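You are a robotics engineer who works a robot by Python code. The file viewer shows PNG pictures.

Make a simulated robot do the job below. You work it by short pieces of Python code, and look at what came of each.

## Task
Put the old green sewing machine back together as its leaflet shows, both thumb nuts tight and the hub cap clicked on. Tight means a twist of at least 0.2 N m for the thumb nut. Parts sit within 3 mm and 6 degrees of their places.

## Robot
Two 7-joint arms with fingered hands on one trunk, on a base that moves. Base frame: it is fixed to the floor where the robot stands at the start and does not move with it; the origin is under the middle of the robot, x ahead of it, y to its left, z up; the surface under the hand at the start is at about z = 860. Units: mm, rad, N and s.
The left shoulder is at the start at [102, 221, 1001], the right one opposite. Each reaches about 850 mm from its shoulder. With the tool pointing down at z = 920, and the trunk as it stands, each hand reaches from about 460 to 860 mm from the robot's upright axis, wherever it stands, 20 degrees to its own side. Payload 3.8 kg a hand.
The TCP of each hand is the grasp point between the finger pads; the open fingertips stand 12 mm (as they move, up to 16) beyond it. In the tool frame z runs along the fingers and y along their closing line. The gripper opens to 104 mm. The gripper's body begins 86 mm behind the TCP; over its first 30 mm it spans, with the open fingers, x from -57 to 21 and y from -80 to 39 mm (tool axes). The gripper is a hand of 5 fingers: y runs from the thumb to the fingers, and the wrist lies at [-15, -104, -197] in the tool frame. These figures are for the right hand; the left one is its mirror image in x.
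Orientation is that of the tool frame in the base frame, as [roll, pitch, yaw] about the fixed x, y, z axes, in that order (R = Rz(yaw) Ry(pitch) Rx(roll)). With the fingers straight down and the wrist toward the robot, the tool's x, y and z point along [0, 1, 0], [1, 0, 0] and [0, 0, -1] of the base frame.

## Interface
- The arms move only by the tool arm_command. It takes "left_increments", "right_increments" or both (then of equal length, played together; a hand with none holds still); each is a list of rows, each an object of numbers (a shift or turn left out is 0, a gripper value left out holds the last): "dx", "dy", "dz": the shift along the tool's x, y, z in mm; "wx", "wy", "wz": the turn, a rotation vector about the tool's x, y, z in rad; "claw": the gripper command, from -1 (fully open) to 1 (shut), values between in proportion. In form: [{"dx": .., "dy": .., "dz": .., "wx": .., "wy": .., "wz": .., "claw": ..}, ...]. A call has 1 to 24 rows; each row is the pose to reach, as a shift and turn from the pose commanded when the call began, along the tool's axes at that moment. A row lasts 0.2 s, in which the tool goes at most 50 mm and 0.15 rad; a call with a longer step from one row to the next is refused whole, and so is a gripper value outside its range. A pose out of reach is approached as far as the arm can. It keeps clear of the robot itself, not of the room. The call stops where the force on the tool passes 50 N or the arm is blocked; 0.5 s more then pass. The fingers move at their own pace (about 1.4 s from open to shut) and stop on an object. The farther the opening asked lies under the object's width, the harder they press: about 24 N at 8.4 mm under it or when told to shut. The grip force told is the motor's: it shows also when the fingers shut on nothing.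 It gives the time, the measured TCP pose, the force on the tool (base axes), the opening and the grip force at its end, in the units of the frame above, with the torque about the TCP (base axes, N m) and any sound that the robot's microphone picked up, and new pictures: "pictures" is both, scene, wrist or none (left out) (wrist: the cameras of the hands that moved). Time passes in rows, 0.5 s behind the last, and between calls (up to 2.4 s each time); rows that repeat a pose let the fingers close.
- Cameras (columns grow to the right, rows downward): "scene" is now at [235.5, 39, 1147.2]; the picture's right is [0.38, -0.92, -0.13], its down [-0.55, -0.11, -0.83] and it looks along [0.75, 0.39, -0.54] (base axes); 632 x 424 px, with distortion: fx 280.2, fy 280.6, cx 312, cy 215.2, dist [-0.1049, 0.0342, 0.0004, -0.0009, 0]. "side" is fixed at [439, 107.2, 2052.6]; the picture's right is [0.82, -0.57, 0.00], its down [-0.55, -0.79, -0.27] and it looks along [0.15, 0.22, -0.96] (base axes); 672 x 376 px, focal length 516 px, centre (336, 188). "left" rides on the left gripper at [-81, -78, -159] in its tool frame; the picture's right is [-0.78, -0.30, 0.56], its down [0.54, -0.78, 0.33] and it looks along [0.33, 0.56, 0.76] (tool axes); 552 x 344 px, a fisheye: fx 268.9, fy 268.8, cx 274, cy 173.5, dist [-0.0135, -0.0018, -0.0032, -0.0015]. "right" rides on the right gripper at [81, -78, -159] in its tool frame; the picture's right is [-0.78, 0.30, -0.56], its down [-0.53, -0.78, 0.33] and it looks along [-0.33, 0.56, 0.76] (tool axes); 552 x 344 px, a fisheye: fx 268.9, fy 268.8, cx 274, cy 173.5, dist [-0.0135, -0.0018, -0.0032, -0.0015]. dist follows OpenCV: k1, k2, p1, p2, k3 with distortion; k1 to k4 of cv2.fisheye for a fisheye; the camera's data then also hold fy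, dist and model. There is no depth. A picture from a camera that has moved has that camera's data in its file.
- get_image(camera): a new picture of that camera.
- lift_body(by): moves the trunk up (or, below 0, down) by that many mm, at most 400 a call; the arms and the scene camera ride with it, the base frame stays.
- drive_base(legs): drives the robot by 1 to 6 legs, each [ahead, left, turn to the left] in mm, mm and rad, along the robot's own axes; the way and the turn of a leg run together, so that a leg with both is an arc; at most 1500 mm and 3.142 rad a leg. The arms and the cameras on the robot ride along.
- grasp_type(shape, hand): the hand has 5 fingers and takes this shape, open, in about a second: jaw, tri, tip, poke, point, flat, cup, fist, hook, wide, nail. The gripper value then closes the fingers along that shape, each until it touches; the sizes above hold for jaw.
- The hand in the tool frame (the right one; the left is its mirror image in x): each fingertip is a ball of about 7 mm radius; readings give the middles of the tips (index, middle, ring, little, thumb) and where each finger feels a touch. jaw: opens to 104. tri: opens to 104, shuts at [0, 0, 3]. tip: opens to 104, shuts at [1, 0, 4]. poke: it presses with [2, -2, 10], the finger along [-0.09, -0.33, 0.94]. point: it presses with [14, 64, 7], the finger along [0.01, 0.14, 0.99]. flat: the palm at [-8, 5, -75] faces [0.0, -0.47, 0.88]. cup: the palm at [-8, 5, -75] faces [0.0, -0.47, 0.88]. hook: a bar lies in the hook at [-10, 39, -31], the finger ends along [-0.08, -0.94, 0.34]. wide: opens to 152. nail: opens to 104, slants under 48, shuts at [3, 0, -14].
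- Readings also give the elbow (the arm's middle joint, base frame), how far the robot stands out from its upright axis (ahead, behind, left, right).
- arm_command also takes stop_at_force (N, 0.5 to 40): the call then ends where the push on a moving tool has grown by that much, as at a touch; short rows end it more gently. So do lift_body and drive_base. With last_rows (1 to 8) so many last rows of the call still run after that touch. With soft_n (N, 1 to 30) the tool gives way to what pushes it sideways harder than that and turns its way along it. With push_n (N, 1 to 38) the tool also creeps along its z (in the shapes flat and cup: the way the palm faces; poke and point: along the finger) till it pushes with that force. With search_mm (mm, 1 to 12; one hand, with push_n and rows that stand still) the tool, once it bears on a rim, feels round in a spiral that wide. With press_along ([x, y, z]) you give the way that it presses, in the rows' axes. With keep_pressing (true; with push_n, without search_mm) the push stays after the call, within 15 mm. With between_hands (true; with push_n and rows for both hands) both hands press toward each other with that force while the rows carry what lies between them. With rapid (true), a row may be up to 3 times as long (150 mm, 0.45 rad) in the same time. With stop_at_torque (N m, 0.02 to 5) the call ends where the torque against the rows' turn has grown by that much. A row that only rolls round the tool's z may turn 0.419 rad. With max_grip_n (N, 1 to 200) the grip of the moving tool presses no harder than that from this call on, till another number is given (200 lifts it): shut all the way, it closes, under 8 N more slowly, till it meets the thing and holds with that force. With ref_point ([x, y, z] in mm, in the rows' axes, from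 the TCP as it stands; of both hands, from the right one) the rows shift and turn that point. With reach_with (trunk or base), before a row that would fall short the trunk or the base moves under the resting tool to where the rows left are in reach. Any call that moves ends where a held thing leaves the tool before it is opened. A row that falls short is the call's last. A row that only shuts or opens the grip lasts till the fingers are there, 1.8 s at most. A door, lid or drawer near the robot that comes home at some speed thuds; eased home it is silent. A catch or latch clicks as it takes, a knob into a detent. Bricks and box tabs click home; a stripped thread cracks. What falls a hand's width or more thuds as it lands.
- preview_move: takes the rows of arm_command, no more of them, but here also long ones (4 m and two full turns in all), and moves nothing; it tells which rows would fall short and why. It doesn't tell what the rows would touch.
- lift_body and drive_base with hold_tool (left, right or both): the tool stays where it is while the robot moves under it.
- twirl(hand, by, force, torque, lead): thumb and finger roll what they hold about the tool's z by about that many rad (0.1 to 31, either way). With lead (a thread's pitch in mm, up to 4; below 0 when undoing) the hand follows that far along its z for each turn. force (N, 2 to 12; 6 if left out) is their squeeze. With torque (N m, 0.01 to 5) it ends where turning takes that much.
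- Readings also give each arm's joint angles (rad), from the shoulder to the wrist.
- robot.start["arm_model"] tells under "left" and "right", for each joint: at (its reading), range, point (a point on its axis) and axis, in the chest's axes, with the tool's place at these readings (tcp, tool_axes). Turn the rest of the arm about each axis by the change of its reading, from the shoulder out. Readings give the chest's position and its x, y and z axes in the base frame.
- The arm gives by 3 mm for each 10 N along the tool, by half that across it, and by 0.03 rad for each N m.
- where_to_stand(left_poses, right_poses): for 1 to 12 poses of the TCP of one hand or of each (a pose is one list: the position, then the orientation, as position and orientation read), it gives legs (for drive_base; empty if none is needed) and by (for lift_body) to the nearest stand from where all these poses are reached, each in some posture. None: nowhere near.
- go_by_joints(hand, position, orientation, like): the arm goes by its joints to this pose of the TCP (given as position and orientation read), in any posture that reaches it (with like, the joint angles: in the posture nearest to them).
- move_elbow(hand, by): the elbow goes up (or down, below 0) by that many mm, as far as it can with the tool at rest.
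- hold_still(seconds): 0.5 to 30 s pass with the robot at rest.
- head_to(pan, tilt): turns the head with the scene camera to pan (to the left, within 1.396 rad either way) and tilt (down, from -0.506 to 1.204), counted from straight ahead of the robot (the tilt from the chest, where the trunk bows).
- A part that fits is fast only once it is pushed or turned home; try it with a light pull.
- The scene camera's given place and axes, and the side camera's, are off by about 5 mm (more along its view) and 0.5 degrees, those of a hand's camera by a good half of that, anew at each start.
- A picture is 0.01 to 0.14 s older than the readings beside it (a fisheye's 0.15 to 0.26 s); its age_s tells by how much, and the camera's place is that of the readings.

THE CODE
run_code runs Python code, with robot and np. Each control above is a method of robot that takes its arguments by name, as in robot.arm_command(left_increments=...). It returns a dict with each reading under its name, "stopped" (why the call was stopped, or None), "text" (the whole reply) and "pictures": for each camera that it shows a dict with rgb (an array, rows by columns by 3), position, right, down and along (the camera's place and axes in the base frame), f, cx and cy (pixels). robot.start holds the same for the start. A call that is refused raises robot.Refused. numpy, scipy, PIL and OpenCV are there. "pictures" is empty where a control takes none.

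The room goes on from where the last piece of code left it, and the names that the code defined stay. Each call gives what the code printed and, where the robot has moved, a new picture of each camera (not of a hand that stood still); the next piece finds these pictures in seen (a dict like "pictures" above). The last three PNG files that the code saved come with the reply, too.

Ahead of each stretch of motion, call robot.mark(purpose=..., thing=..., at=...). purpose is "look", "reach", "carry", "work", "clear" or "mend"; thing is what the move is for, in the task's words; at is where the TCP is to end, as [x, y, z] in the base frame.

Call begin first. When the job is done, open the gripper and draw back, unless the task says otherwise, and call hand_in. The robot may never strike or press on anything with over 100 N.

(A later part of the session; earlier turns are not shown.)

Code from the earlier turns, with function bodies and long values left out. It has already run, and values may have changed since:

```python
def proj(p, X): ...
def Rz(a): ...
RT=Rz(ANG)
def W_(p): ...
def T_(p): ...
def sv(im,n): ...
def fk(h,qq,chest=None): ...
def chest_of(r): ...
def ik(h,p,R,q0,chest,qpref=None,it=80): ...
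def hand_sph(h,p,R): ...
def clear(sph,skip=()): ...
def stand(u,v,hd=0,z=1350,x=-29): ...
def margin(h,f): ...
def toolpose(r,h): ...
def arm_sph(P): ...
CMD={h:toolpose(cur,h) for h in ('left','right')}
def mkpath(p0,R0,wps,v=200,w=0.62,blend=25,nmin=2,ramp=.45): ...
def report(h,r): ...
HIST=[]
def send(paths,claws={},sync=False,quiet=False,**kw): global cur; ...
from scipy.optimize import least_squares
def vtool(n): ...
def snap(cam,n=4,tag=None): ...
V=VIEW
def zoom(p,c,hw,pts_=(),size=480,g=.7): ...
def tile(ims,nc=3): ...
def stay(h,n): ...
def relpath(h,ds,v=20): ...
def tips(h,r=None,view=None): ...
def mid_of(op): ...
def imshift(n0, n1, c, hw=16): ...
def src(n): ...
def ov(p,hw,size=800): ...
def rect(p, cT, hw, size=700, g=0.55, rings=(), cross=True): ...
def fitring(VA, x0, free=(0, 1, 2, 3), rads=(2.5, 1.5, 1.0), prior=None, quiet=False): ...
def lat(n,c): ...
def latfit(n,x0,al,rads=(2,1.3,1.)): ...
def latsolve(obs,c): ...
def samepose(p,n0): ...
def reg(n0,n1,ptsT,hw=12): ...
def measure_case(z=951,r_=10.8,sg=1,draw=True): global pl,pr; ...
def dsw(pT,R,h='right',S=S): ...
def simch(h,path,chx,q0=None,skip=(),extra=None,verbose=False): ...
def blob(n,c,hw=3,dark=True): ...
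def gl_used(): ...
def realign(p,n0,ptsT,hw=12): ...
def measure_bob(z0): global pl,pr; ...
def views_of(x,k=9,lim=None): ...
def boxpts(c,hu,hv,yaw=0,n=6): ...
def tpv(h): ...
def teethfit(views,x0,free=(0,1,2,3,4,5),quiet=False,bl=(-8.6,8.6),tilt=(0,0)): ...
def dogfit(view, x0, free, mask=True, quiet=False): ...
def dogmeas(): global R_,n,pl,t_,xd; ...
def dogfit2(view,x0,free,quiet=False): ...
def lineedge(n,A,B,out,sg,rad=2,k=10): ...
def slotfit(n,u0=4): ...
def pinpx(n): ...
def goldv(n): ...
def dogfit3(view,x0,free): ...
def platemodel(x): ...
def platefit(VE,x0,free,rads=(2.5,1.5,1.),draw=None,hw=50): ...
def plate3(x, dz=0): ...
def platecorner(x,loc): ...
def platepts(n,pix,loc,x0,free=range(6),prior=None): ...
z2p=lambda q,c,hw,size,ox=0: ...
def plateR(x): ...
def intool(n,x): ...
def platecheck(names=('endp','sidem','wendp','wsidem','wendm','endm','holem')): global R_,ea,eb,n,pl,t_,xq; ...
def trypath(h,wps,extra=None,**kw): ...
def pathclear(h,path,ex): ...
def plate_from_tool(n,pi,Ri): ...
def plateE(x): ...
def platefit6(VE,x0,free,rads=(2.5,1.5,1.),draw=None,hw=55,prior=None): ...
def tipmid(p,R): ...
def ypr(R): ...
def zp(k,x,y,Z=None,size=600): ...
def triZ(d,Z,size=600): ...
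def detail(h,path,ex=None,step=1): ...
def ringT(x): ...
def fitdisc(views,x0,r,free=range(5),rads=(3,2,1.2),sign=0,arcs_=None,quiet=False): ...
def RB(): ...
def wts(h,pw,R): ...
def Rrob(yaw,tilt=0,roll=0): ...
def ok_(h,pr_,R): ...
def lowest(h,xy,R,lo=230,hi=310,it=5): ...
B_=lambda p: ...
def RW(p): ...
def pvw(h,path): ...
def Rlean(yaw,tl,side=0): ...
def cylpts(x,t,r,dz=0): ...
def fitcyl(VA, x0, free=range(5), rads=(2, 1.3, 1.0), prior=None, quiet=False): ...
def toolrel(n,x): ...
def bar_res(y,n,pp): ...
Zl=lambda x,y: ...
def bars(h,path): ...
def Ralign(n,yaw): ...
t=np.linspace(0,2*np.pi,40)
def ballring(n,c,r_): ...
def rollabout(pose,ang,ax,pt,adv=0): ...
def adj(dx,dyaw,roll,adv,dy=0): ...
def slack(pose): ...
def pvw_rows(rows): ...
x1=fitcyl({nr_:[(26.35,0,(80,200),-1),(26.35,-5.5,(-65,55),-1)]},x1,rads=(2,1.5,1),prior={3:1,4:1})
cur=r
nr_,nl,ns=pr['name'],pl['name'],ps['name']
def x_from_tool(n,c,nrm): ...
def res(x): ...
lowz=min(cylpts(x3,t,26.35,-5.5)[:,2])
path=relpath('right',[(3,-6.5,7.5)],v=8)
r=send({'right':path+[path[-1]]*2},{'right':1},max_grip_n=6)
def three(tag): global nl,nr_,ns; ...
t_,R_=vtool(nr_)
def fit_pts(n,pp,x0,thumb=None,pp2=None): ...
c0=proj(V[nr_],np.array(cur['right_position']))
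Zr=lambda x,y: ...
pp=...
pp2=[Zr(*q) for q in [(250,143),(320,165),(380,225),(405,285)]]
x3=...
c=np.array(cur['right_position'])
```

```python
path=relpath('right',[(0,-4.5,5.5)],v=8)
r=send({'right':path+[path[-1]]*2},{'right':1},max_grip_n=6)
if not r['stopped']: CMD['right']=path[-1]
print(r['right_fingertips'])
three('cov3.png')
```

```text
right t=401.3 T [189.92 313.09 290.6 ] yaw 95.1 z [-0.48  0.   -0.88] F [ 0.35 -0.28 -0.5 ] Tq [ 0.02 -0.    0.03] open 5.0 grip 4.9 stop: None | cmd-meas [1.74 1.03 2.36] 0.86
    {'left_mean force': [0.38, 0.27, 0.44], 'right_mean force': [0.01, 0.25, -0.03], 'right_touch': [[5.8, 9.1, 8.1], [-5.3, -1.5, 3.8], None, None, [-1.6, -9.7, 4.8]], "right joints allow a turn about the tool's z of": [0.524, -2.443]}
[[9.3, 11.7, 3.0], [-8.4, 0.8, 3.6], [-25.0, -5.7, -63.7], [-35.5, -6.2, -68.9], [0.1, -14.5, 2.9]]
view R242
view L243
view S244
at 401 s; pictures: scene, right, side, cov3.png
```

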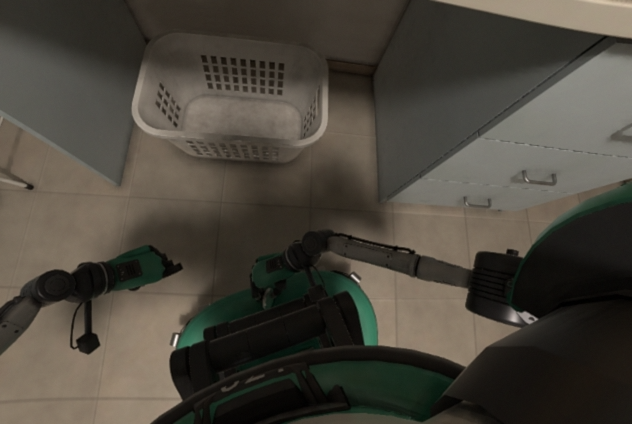

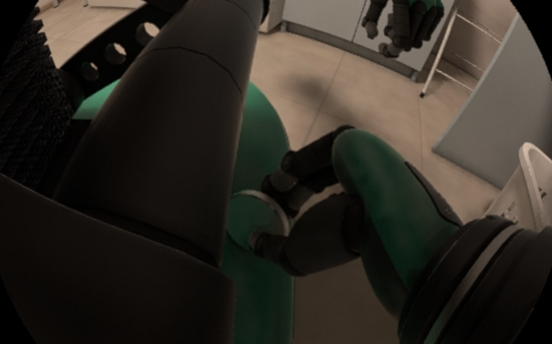

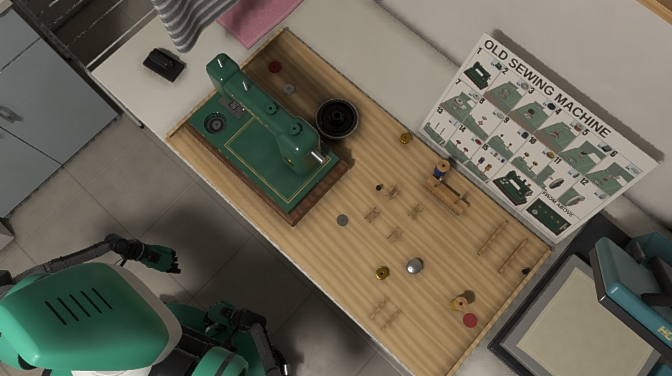

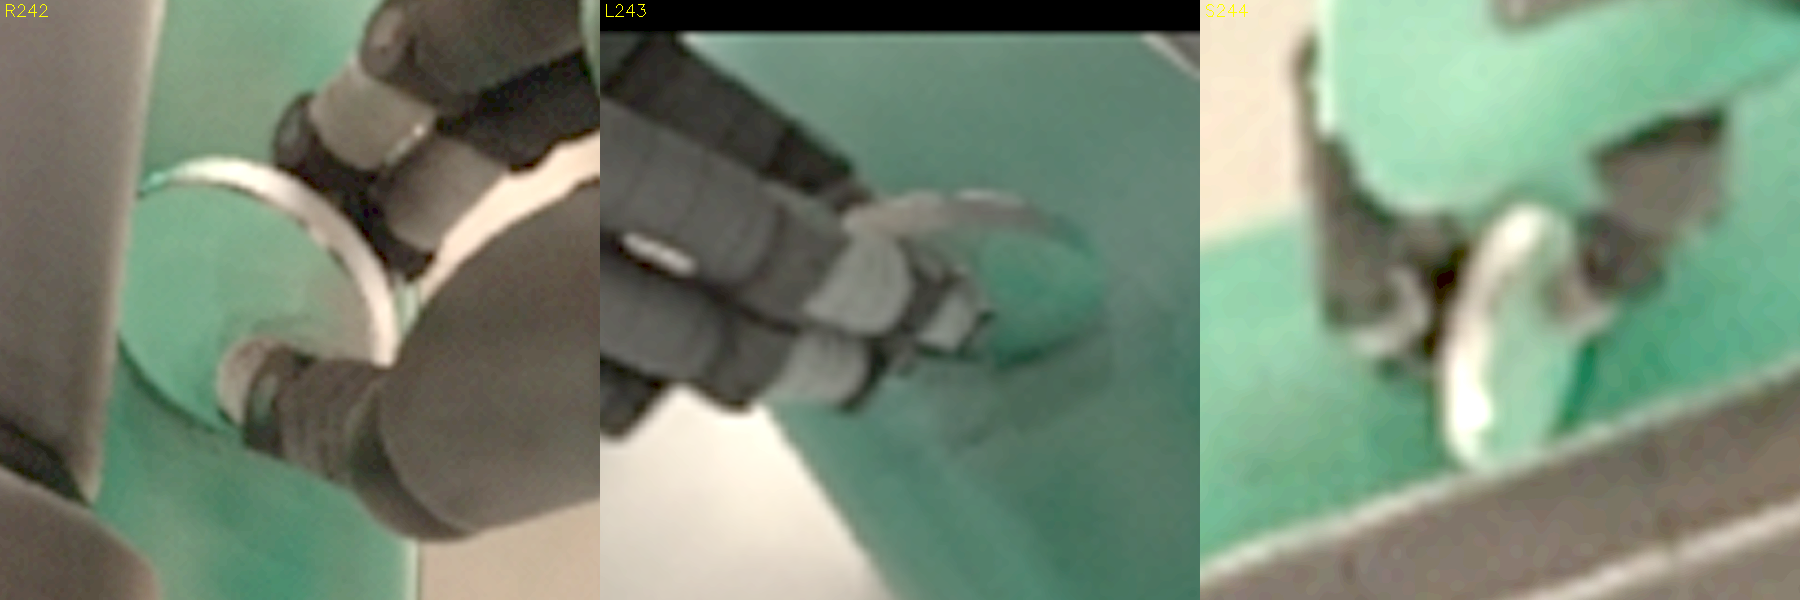

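```python
c0=proj(V[nr_],np.array(cur['right_position'])); Zr=lambda x,y:c0-68+np.array([x,y])*136/600
pp=[Zr(*q) for q in [(145,196),(195,182),(260,200),(320,243),(360,295),(378,350),(125,355),(165,400),(200,420)]]
pp2=[Zr(*q) for q in [(215,157),(280,175),(350,228),(395,300)]]
x3=fit_pts(nr_,pp,x_from_tool(nr_,[7,-4,6],[.43,-.87,-.2]),[.1,-14.5,2.9],pp2)
print('lowest rim',min(cylpts(x3,t,26.35,-5.5)[:,2]),[(ringT(x3).T@(a-x3[:3])).round(1) for a in tips('right',view=nr_)[[0,1,4]]])
n0=nr_
r=send({'right':stay('right',4)},{'right':1},max_grip_n=15); print(r['right_fingertips'])
three('cov3.png')
```

```text
[181.  305.8 287.9  67.6  -6.5] [ 1.2  0.4  0.9  1.3  1.1  0.6  0.5  0.6  0.2  1.8  1.3  1.   1.6 -0.7] (array([ 7.12, -6.47,  7.03]), array([ 0.37, -0.89, -0.28]))
lowest rim 261.42579776605373 [array([ -3.2,  11.9, -14.1]), array([ 13.4,  -0.3, -11.3]), array([ 9.5, -2.9,  5.6])]
right t=402.6 T [189.94 313.19 290.6 ] yaw 95.1 z [-0.48  0.   -0.88] F [-0.56  0.23 -0.9 ] Tq [-0.01 -0.01  0.01] open 3.7 grip 14.4 stop: None | cmd-meas [1.72 0.93 2.36] 0.86
    {'left_mean force': [0.13, 0.05, 0.07], 'right_mean force': [0.11, -0.11, -0.18], 'right_touch': [[7.0, 9.8, 7.0], [-4.3, -2.7, 4.1], None, None, [1.2, -9.2, 4.5]], "right joints allow a turn about the tool's z of": [0.524, -2.443]}
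[[8.6, 11.2, 3.6], [-7.4, 0.3, 4.6], [-25.8, -5.3, -65.0], [-36.8, -6.2, -71.1], [2.7, -13.4, 2.7]]
view R245
view L246
view S247
at 403 s; pictures: scene, side, cov3.png
```

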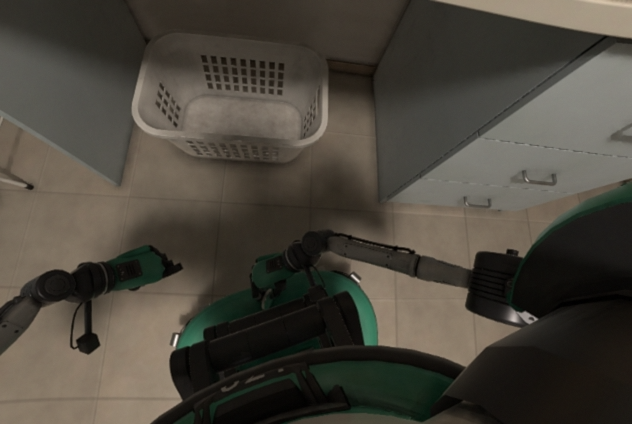

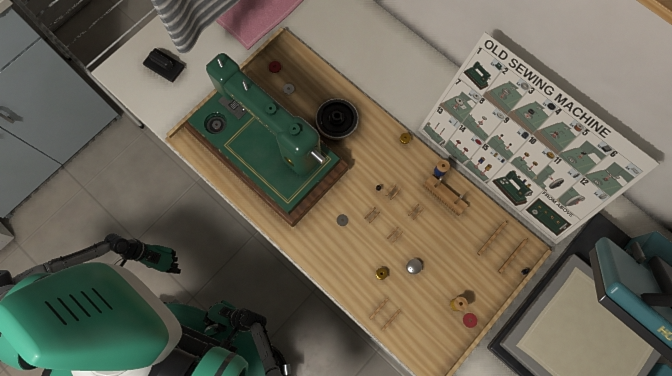

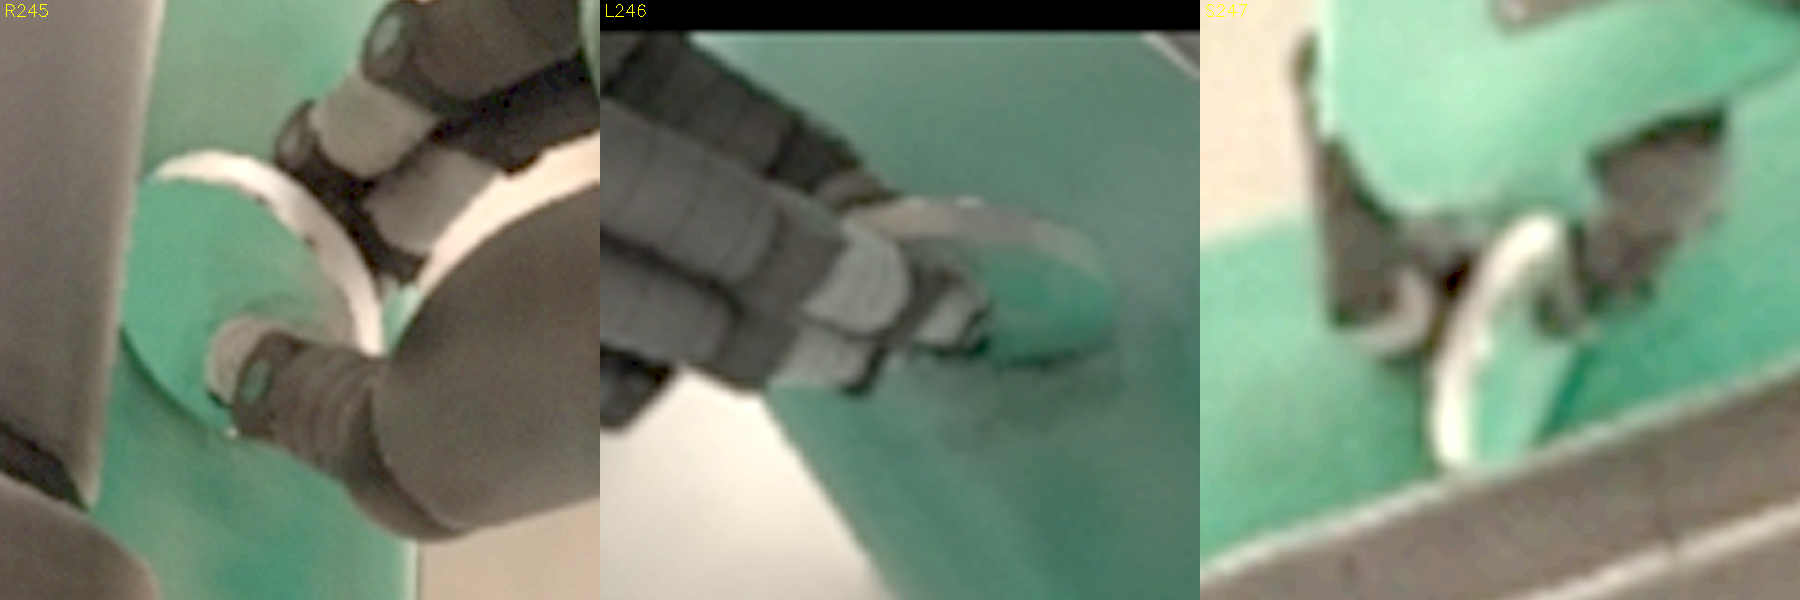

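```python
n0=nr_
path=relpath('right',[(8,0,14)],v=15)
r=send({'right':path+[path[-1]]*2})
if not r['stopped']: CMD['right']=path[-1]
print(r['right_fingertips'])
three('cov3.png'); n1=nr_
c0=proj(V[n1],np.array(cur['right_position'])); Zr=lambda x,y:c0-68+np.array([x,y])*136/600
print(imshift(n0,n1,Zr(310,215),10))
r=robot.hold_still(seconds=2); cur=r; report('right',r); n2=snap('right',4)['name']; print(imshift(n1,n2,Zr(310,215),10))
```

```text
right t=404.7 T [199.2  313.34 306.1 ] yaw 95.1 z [-0.48  0.   -0.88] F [-0.16  0.65 -0.5 ] Tq [-0.01 -0.02 -0.01] open 4.4 grip 15.4 stop: None | cmd-meas [0.46 0.78 0.86] 0.86
    {'left_mean force': [-0.02, -0.03, -0.35], 'right_mean force': [0.04, 0.06, -0.14], 'right_touch': [[6.4, 7.7, 6.4], [-8.5, -2.3, 2.9], None, None, [-1.4, -7.8, 4.2]], "right joints allow a turn about the tool's z of": [0.524, -2.443]}
[[8.6, 11.2, 3.6], [-9.0, 0.9, 4.2], [-25.8, -5.3, -65.0], [-36.8, -6.2, -71.1], [0.9, -12.7, 2.7]]
view R248
view L249
view S250
(0.9849307491875487, array([1.62, 1.48]))
right t=406.7 T [199.11 313.36 306.1 ] yaw 95.1 z [-0.48  0.   -0.88] F [ 0.38 -0.6  -1.1 ] Tq [-0.03  0.04 -0.03] open 4.2 grip 14.8 stop: None | cmd-meas [0.55 0.76 0.86] 0.86
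    {'left_mean force': [0.3, 0.1, 0.08], 'right_mean force': [0.21, 0.22, -0.46], 'right_touch': [[7.3, 7.9, 6.3], [-7.2, -3.6, 2.6], None, None, [-3.0, -8.4, 3.6]]}
view R251
(0.9662889667520149, array([-0.72,  0.87]))
at 407 s; pictures: scene, right, side, cov3.png
```

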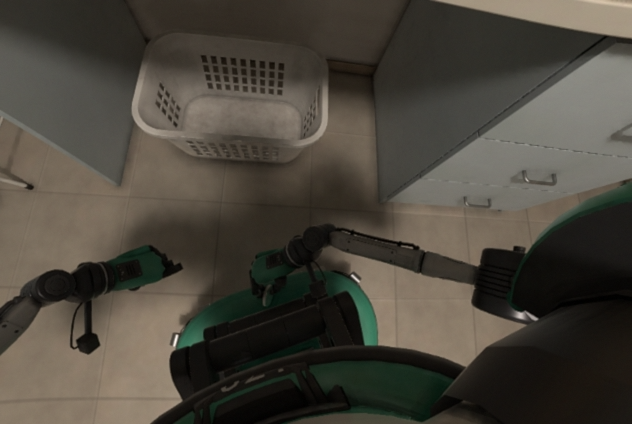

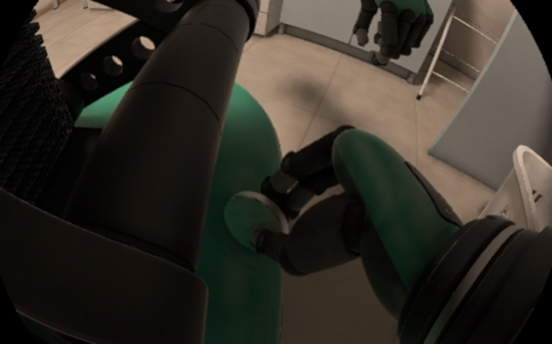

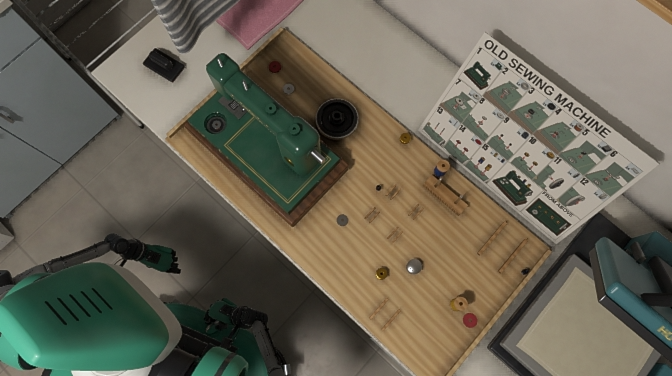

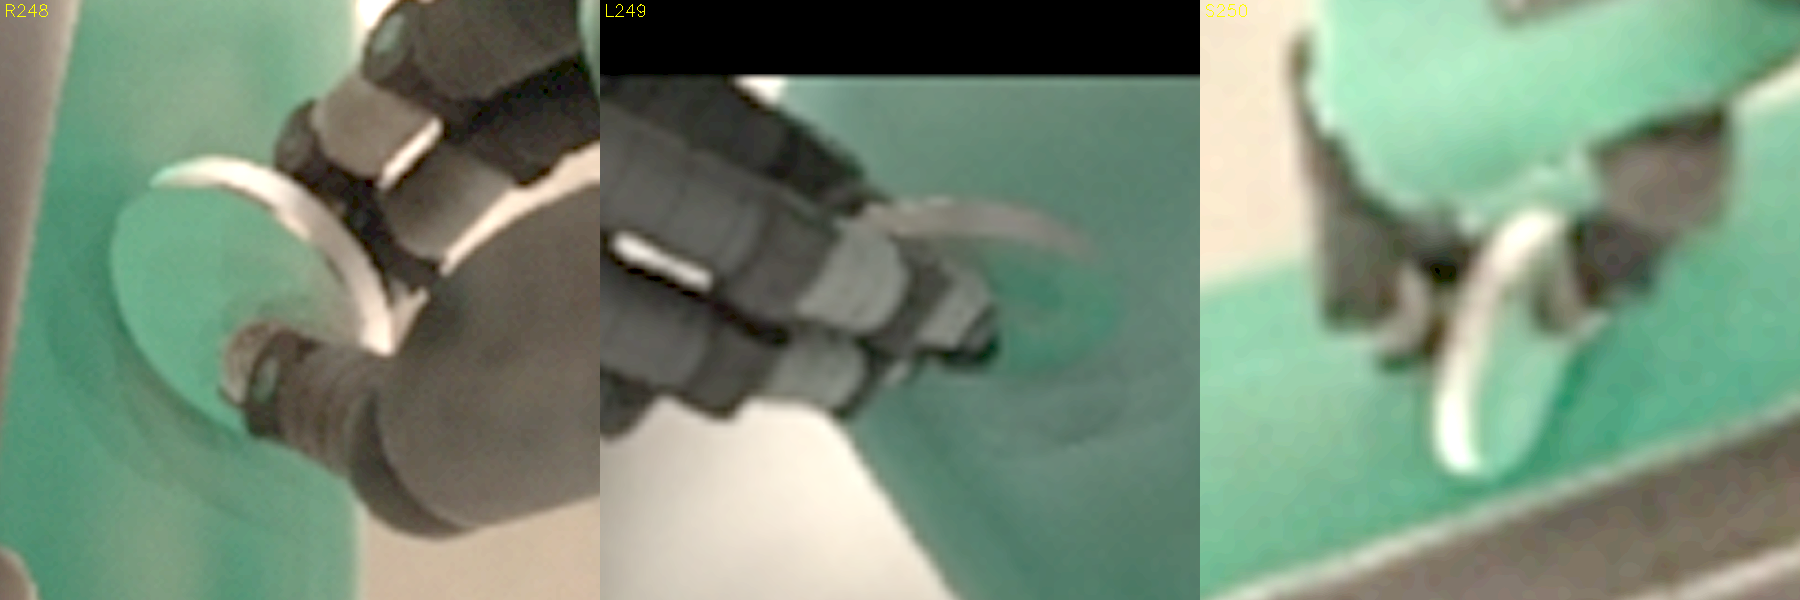

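```python
seq=[n1,n2]
for i in range(2):
    r=robot.hold_still(seconds=2); cur=r; seq.append(snap('right',4)['name']); print(r['clock'],r['right_opening'],r['right_finger_force'],r['right_fingertips'][:2],r['right_fingertips'][4],r['right_touch'])
for a,b in zip(seq[:-1],seq[1:]): print([imshift(a,b,Zr(*q),8)[1].round(2) for q in ((190,175),(130,300),(250,370),(370,120))])
sv(tile([zoom(V[k],c0,50,[],450,.55) for k in seq],4),'cov3.png')
```

```text
view R252
408.7 5.0 15.1 [[9.0, 11.6, 2.6], [-7.7, 1.2, 4.5]] [-0.1, -12.8, 2.2] [[5.8, 9.0, 8.0], [-5.5, -2.3, 3.9], None, None, [-0.8, -8.0, 4.1]]
view R253
410.7 5.8 15.1 [[9.5, 9.7, 3.6], [-10.0, 0.5, 3.6]] [0.1, -13.1, 2.1] [[8.8, 7.4, 5.0], [-8.4, -2.8, 3.7], None, None, [-1.8, -9.1, 2.9]]
[array([-0.75,  1.4 ]), array([-1.37, -0.46]), array([0.85, 0.43]), array([-1.36, -0.69])]
[array([-1.52,  0.14]), array([0.17, 0.  ]), array([ 0.04, -0.11]), array([ 1.34, -0.84])]
[array([-0.43,  0.82]), array([0.83, 0.97]), array([0.19, 0.55]), array([-2.17, -0.15])]
at 411 s; pictures: scene, side, cov3.png
```

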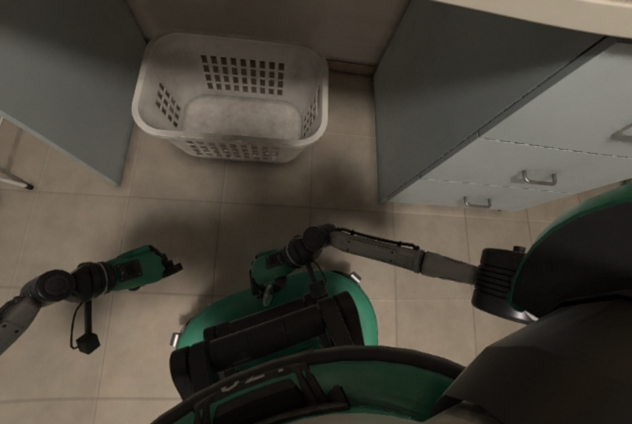

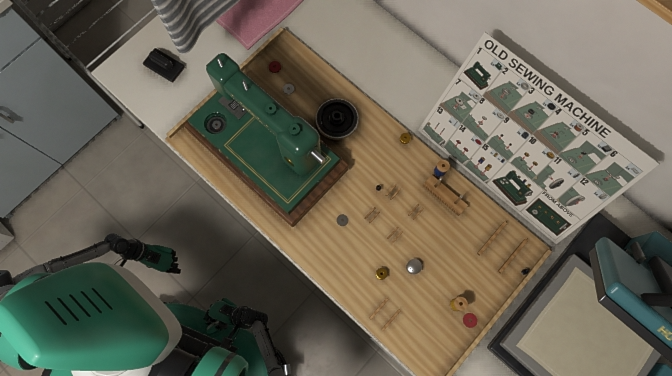

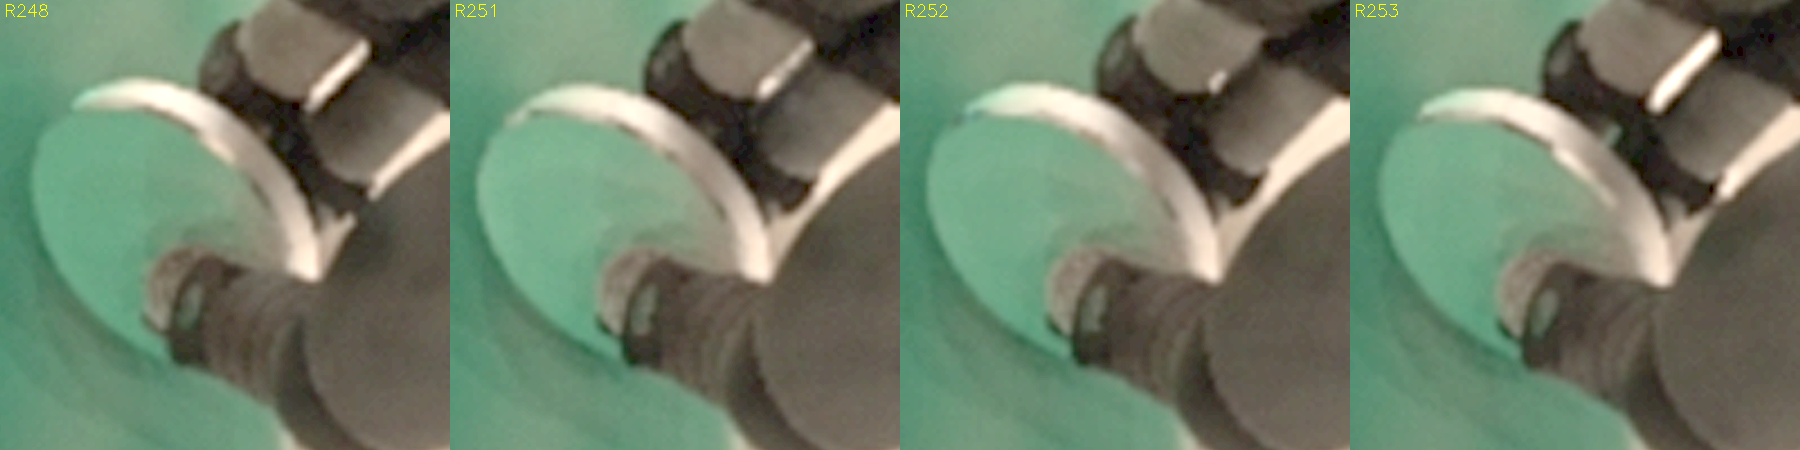

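```python
r=send({'right':stay('right',3)},{'right':1},max_grip_n=9)
seq=[snap('right',3)['name']]
for i in range(3):
    r=robot.hold_still(seconds=1); cur=r; seq.append(snap('right',3)['name']); print(r['clock'],r['right_opening'],r['right_finger_force'],r['right_fingertips'][:2],r['right_fingertips'][4],r['right_touch'])
for a,b in zip(seq[:-1],seq[1:]): print([imshift(a,b,Zr(*q),8)[1].round(2) for q in ((190,175),(130,300),(250,370),(370,120))])
sv(tile([zoom(V[k],c0,50,[],450,.55) for k in seq],4),'cov3.png')
```

```text
right t=411.6 T [199.11 313.36 306.1 ] yaw 95.1 z [-0.48  0.   -0.88] F [ 0.8  -0.08  0.3 ] Tq [-0.02  0.    0.  ] open 6.2 grip 9.4 stop: None | cmd-meas [0.55 0.76 0.86] 0.86
    {'left_mean force': [0.1, 0.19, -0.33], 'right_mean force': [-0.27, -0.03, -0.44], 'right_touch': [[9.0, 6.0, 3.9], [-8.5, -2.8, 2.7], None, None, [-2.3, -8.8, 2.8]], "right joints allow a turn about the tool's z of": [0.524, -2.443]}
view R254
view R255
412.6 6.2 8.9 [[9.4, 11.2, 2.4], [-10.0, 0.5, 3.6]] [0.5, -13.9, 2.8] [[7.9, 5.5, 2.9], [-9.0, -2.9, 2.6], None, None, [-2.0, -8.6, 3.4]]
view R256
413.6 5.4 8.5 [[9.3, 11.1, 3.1], [-10.0, 0.5, 3.6]] [0.5, -13.9, 2.8] [[7.2, 6.4, 5.0], [-8.3, -2.5, 2.8], None, None, [-1.9, -8.5, 3.0]]
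view R257
414.6 5.4 8.8 [[9.3, 11.1, 3.1], [-10.0, 0.5, 3.6]] [0.5, -13.9, 2.8] [[7.8, 6.8, 5.9], [-8.6, -3.6, 2.4], None, None, [-3.0, -9.9, 3.1]]
[array([ 0.95, -0.38]), array([ 0.99, -0.59]), array([0.  , 0.17]), array([ 0.2 , -1.33])]
[array([-0.33,  0.2 ]), array([0.14, 0.08]), array([ 0.12, -0.02]), array([-0.83,  1.18])]
[array([-0.  ,  0.01]), array([-0.05, -0.1 ]), array([ 0.01, -0.01]), array([0.01, 0.03])]
at 415 s; pictures: scene, side, cov3.png
```

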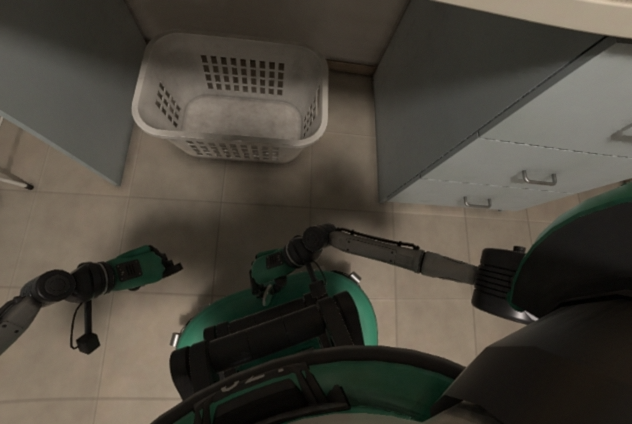

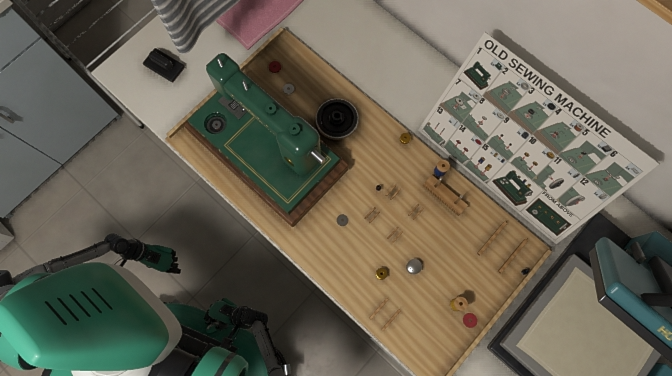

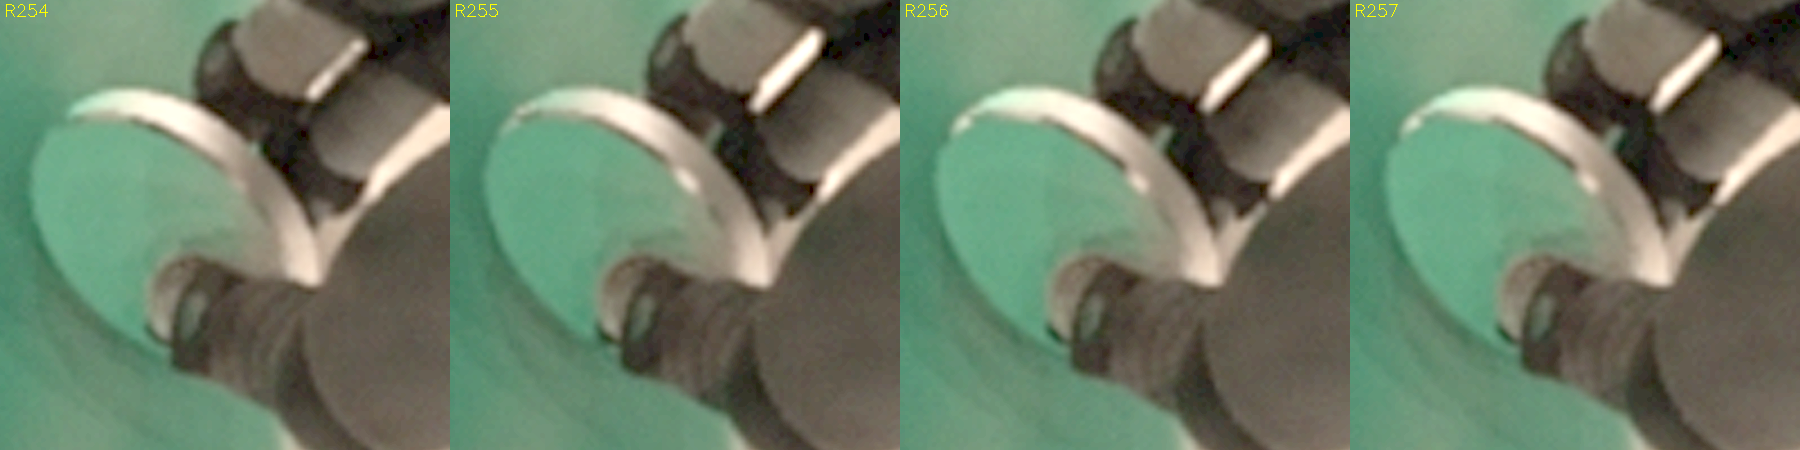

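```python
p0,R0_=CMD['right']; print(B_(p0),ypr(R0_))
pR=mkpath(p0,R0_,[(p0-R0_[:,2]*70,R0_),(RW([280,-30,450]),Rlean(76,22)),(RW([288,-50,500]),Rlean(70,18))],v=110,w=.4,blend=25,ramp=.6)
print(len(pR),pvw('right',pR).split('\n')[0]); print(bars('right',pR))
pL=mkpath(*CMD['left'],[(RW([365,262,480]),Rrob(-45,0))],v=130,w=.5,ramp=.6)
print(len(pL),pvw('left',pL).split('\n')[0])
```

```text
[209.96  -6.89 306.96] (np.float64(94.6), np.float64(28.4), np.float64(-3.5))
13 every row is in reach
[(39, 65), (47, 57), (51, 46), (53, 34), (56, 26), (64, 22), (75, 26), (90, 36), (105, 48), (118, 58), (129, 66), (136, 72), (138, 75)]
10 every row is in reach
at 415 s; pictures: scene, side
```

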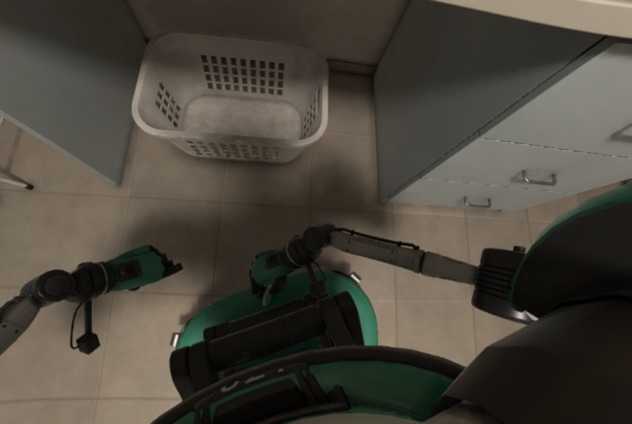

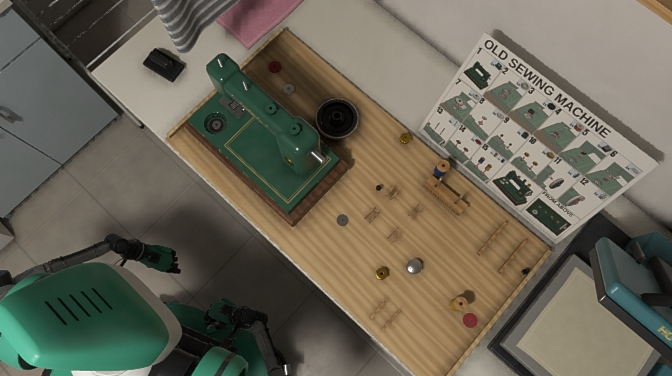

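```python
robot.mark(purpose='mend',thing='round cover',at=pR[-1][0].tolist())
nref=seq[-1]
r=send({'right':pR,'left':pL})
if not r['stopped']: CMD['right']=pR[-1]; CMD['left']=pL[-1]
n1=snap('right',4)['name']; print(r['right_fingertips'])
sv(tile([zoom(V[k],c0,50,[],600,.55) for k in (nref,n1)],2),'cov3.png')
```

```text
right t=417.7 T [287.91 301.59 499.5 ] yaw 91.2 z [-0.3  -0.12 -0.95] F [-0.12 -1.41  0.1 ] Tq [ 0.02 -0.01 -0.01] open 4.2 grip 8.6 stop: None | cmd-meas [-0.18 -1.34  0.5 ] 0.84
    {'right_touch': [[8.7, 6.1, 5.6], [-7.2, -4.2, 3.2], None, None, [-1.3, -9.0, 2.7]], "left joints allow a turn about the tool's z of": [3.316, -1.222], "right joints allow a turn about the tool's z of": [1.571, -3.491]}
left t=417.7 T [253.77 620.18 477.7 ] yaw -25.4 z [-0.  0. -1.] F [-0.49  0.11  0.2 ] Tq [-0.01 -0.01  0.  ] open 27.2 grip 0.1 stop: None | cmd-meas [-0.22 -0.39  2.3 ] 0.41
    {'right_touch': [[8.7, 6.1, 5.6], [-7.2, -4.2, 3.2], None, None, [-1.3, -9.0, 2.7]], "left joints allow a turn about the tool's z of": [3.316, -1.222], "right joints allow a turn about the tool's z of": [1.571, -3.491]}
view R258
[[9.6, 9.9, 4.2], [-8.9, -0.3, 3.2], [-25.8, -5.3, -65.0], [-36.8, -6.2, -71.1], [0.5, -13.9, 2.8]]
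at 418 s; pictures: scene, right, left, side, cov3.png
```

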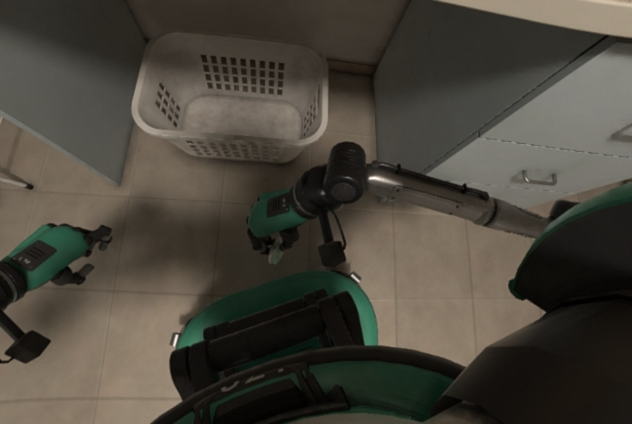

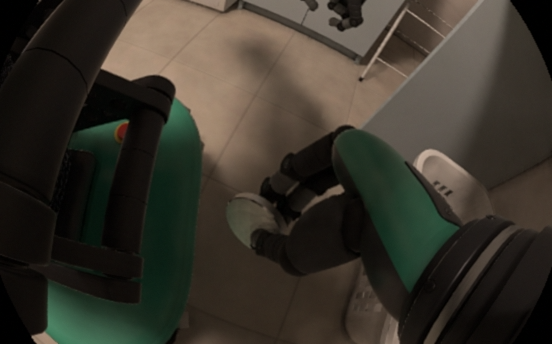

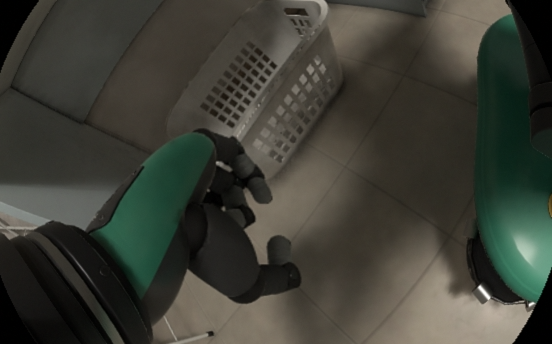

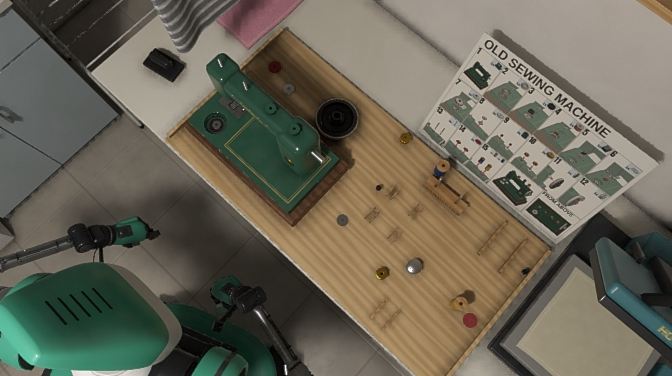

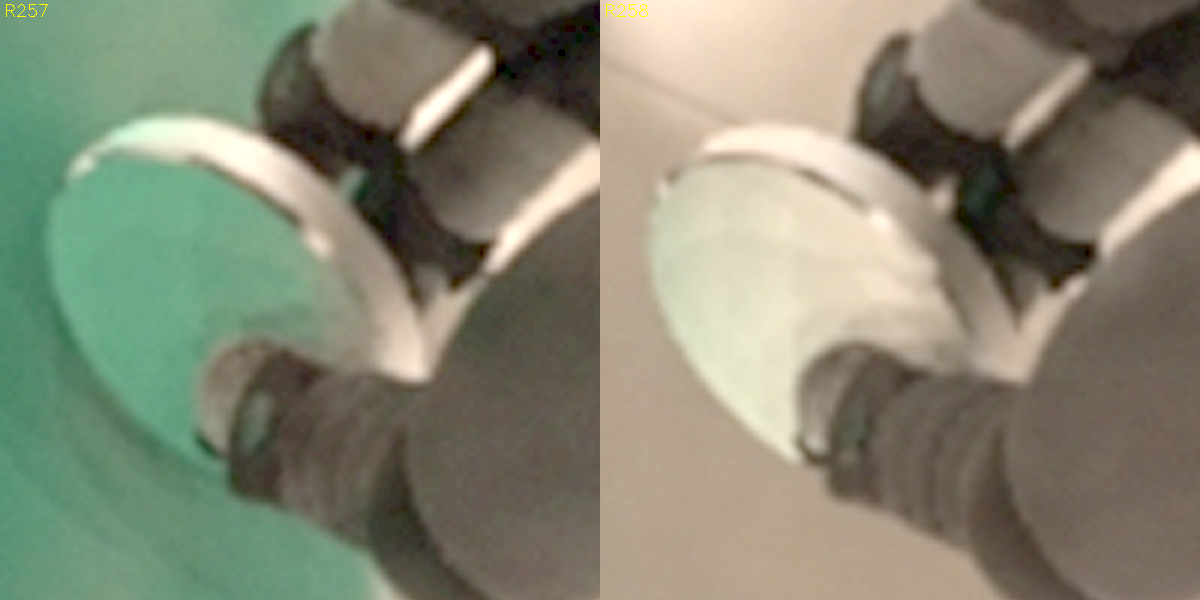

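```python
r=robot.lift_body(by=400); cur=r; HIST.append(r)
for h in ('left','right'): CMD[h]=toolpose(r,h); report(h,r)
print('chest',B_(r['chest position']),r['trunk travel left (down, up)'],r['right_joint angles'],r['left_joint angles'])
n2=snap('right',4)['name']; print(r['right_fingertips'])
sv(tile([zoom(V[k],c0,50,[],600,.55) for k in (n1,n2)],2),'cov3.png')
```

```text
left t=422.9 T [253.55 620.13 878.4 ] yaw -25.1 z [-0.01  0.01 -1.  ] F [ 0.14 -0.75  0.4 ] Tq [-0.   -0.01 -0.03] open 27.2 grip 0.0 stop: None | cmd-meas [0. 0. 0.] 0.0
    {'right_touch': [[10.5, 4.9, 2.7], [-11.2, -5.3, 3.2], None, None, [-3.0, -8.8, 2.6]]}
right t=422.9 T [287.47 301.48 898.  ] yaw 91.2 z [-0.29 -0.11 -0.95] F [ 0.47 -0.21 -1.7 ] Tq [-0.02  0.01 -0.01] open 7.4 grip 8.8 stop: None | cmd-meas [0. 0. 0.] 0.0
    {'right_touch': [[10.5, 4.9, 2.7], [-11.2, -5.3, 3.2], None, None, [-3.0, -8.8, 2.6]]}
chest [ -31.38    2.24 1383.  ] [-452.0, 4.0] [0.323, 0.672, -0.935, 1.78, 1.147, -1.059, -0.436] [-0.014, 1.037, -0.588, 1.761, 1.185, -0.578, -0.504]
view R259
[[7.9, 10.1, 3.5], [-12.6, -0.7, 3.0], [-25.8, -5.3, -65.0], [-36.8, -6.2, -71.1], [-0.9, -13.9, 2.9]]
at 423 s; pictures: scene, right, left, side, cov3.png
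```

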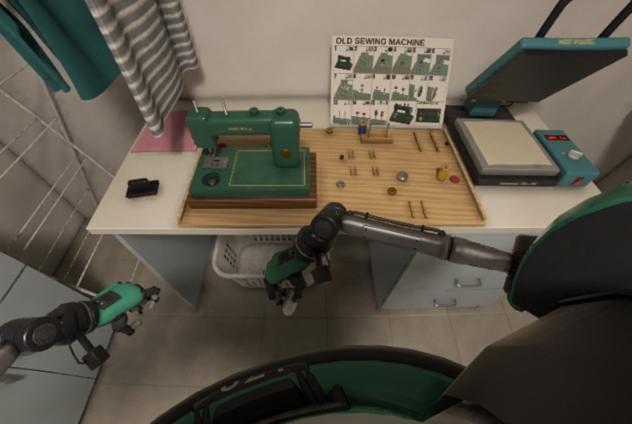

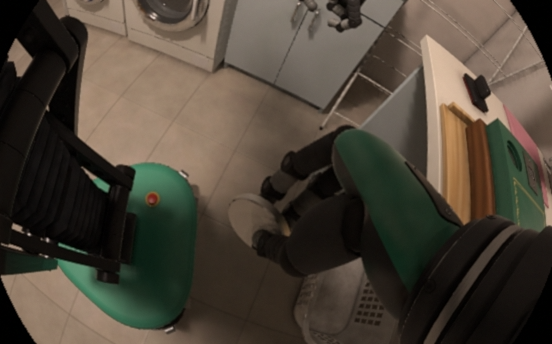

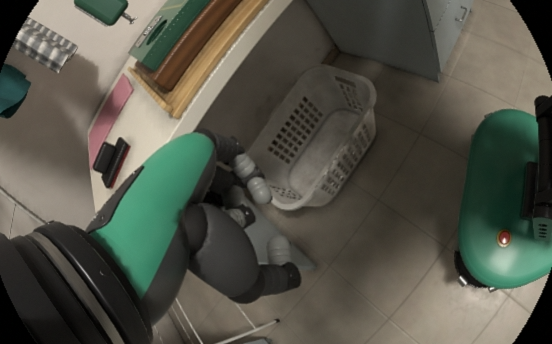

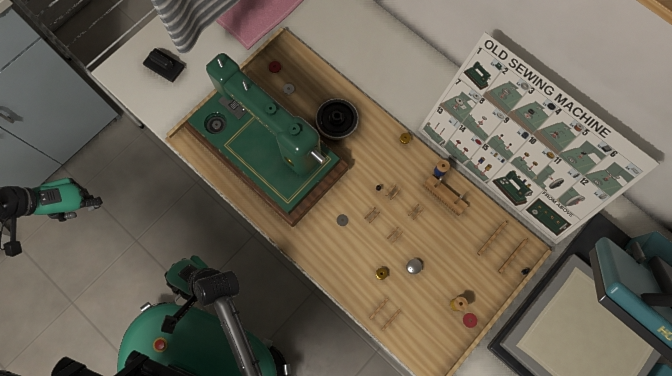

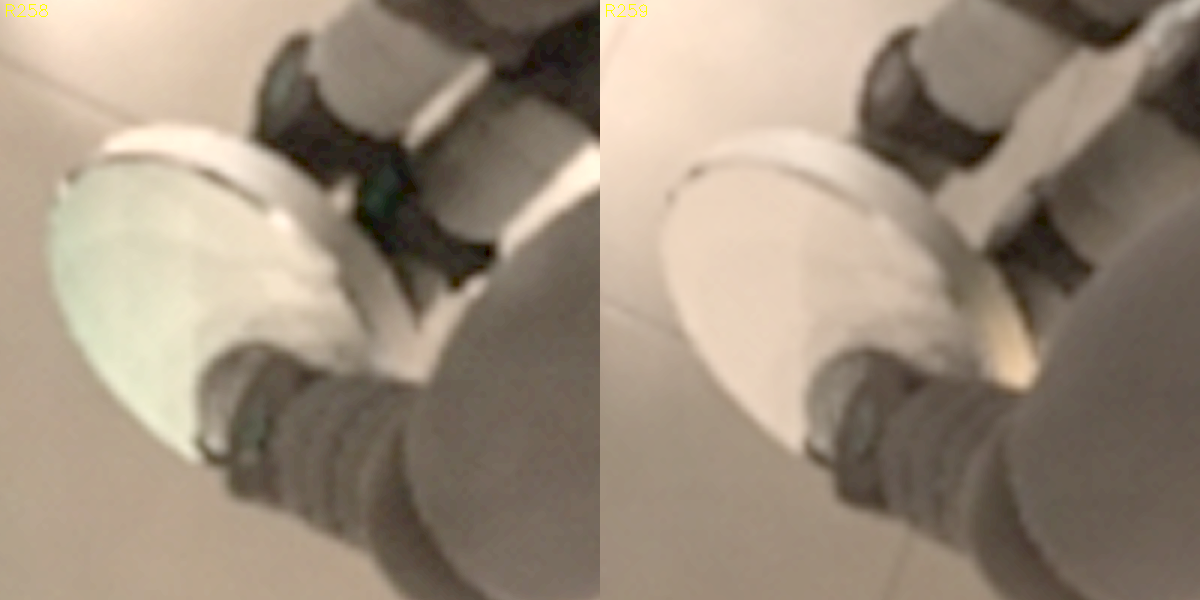

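```python
Z2=lambda x,y:c0-50+np.array([x-600,y])*100/600
pp=[Z2(*q) for q in [(661,250),(672,200),(705,170),(760,163),(830,187),(900,240),(950,300),(680,325),(730,395),(790,448)]]
pp2=[Z2(*q) for q in [(790,128),(860,148),(940,215),(1000,290),(1030,360)]]
x3=fit_pts(n2,pp,x_from_tool(n2,[6,-4,7],[.43,-.9,0]),[-.5,-13.9,2.9],pp2)
dc,dn=toolrel(n2,x3); dn=dn/np.linalg.norm(dn); print([(ringT(x3).T@(a-x3[:3])).round(1) for a in tips('right',view=n2)[[0,1,4]]])
def release_pose(az,th,contact,dc,dn):
    # flat-face normal points down and back; tool z as near as possible to the line of steepest descent in the disc's plane
    d=np.array([np.cos(np.radians(az)),np.sin(np.radians(az)),0]); s,c=np.sin(np.radians(th)),np.cos(np.radians(th))
    nW=-s*d-c*np.array([0,0,1.]); dw=c*d-s*np.array([0,0,1.])
    dt=np.array([0,0,1.])-dn*dn[2]; dt/=np.linalg.norm(dt)
    R=RT@np.c_[nW,dw,np.cross(nW,dw)]@np.c_[dn,dt,np.cross(dn,dt)].T
    return W_(contact)-R@(dc+26.35*dt),R
o_,Rb=RB()
def asif(pose,base):
    # the same pose relative to the robot as it stands now
    Rq=RT@Rz(np.radians(base[2])); oq=W_([base[0],base[1],0]); return o_+Rb@Rq.T@(pose[0]-oq),Rb@Rq.T@pose[1]
for base in ((290,400,22),(279,353,20)):
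  for az in (45,60,75):
    ct=[605.55+28.5*np.cos(np.radians(az)),526.9+28.5*np.sin(np.radians(az)),942]
    ps_=release_pose(az,42,ct,dc,dn); hov=(ps_[0]+W_([-20,-15,35]),ps_[1])
    path=mkpath(*CMD['right'],[asif(hov,base),asif(ps_,base)],v=120,w=.5,blend=10)
    qq=np.array(cur['right_joint angles']); ch=chest_of(cur)
    for p,R in path: qq,o=ik('right',p,R,qq,ch)
    chb=stand(*base,z=1383); P=fk('right',qq,chb)[2]
    print(base,az,T_(ps_[0]).round(),clear(hand_sph('right',*ps_)),clear(arm_sph(P)),qq.round(2),'m%.2f'%margin('right',qq),len(path),pvw('right',path).split('\n')[0][:150])
```

```text
[281.3 294.8 891.9  72.4 -21. ] [ 0.2  0.4  0.7  0.5  0.4  0.9  1.3  0.7  0.2  0.2  1.3  1.7  0.3  0.4  0.6 -0.7] (array([ 3.78, -6.11,  8.27]), array([ 0.41, -0.91, -0.07]))
[array([ -8. ,   8.8, -12.7]), array([ 13.9,   1.5, -11.4]), array([8.7, 2.2, 5.5])]
(290, 400, 22) 45 [611. 531. 970.] (14.2, 'bed', 24) (82.5, 'bed', 11) [-0.41  0.41 -0.55  1.91  0.06  0.15 -0.29] m0.60 17 every row is in reach
(290, 400, 22) 60 [610. 532. 970.] (14.2, 'bed', 24) (56.6, 'pillar', 11) [ 0.11  0.82 -1.07  1.86  0.78  0.32 -0.61] m0.65 16 every row is in reach
(290, 400, 22) 75 [608. 533. 970.] (-11.9, 'pillar', 0) (14.3, 'pillar', 11) [-0.18  0.51 -0.49  1.76  2.11 -0.65 -2.18] m0.75 16 every row is in reach
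(279, 353, 20) 45 [611. 531. 970.] (14.2, 'bed', 24) (81.1, 'bed', 11) [-0.26  0.3  -0.64  1.8   0.05  0.09 -0.31] m0.70 17 every row is in reach
(279, 353, 20) 60 [610. 532. 970.] (14.2, 'bed', 24) (57.0, 'pillar', 11) [ 0.24  0.66 -1.14  1.75  0.83  0.26 -0.64] m0.76 16 every row is in reach
(279, 353, 20) 75 [608. 533. 970.] (-11.9, 'pillar', 0) (14.0, 'pillar', 11) [-0.02  0.4  -0.6   1.64  2.02 -0.63 -2.11] m0.80 16 every row is in reach
at 423 s; pictures: scene, side
```

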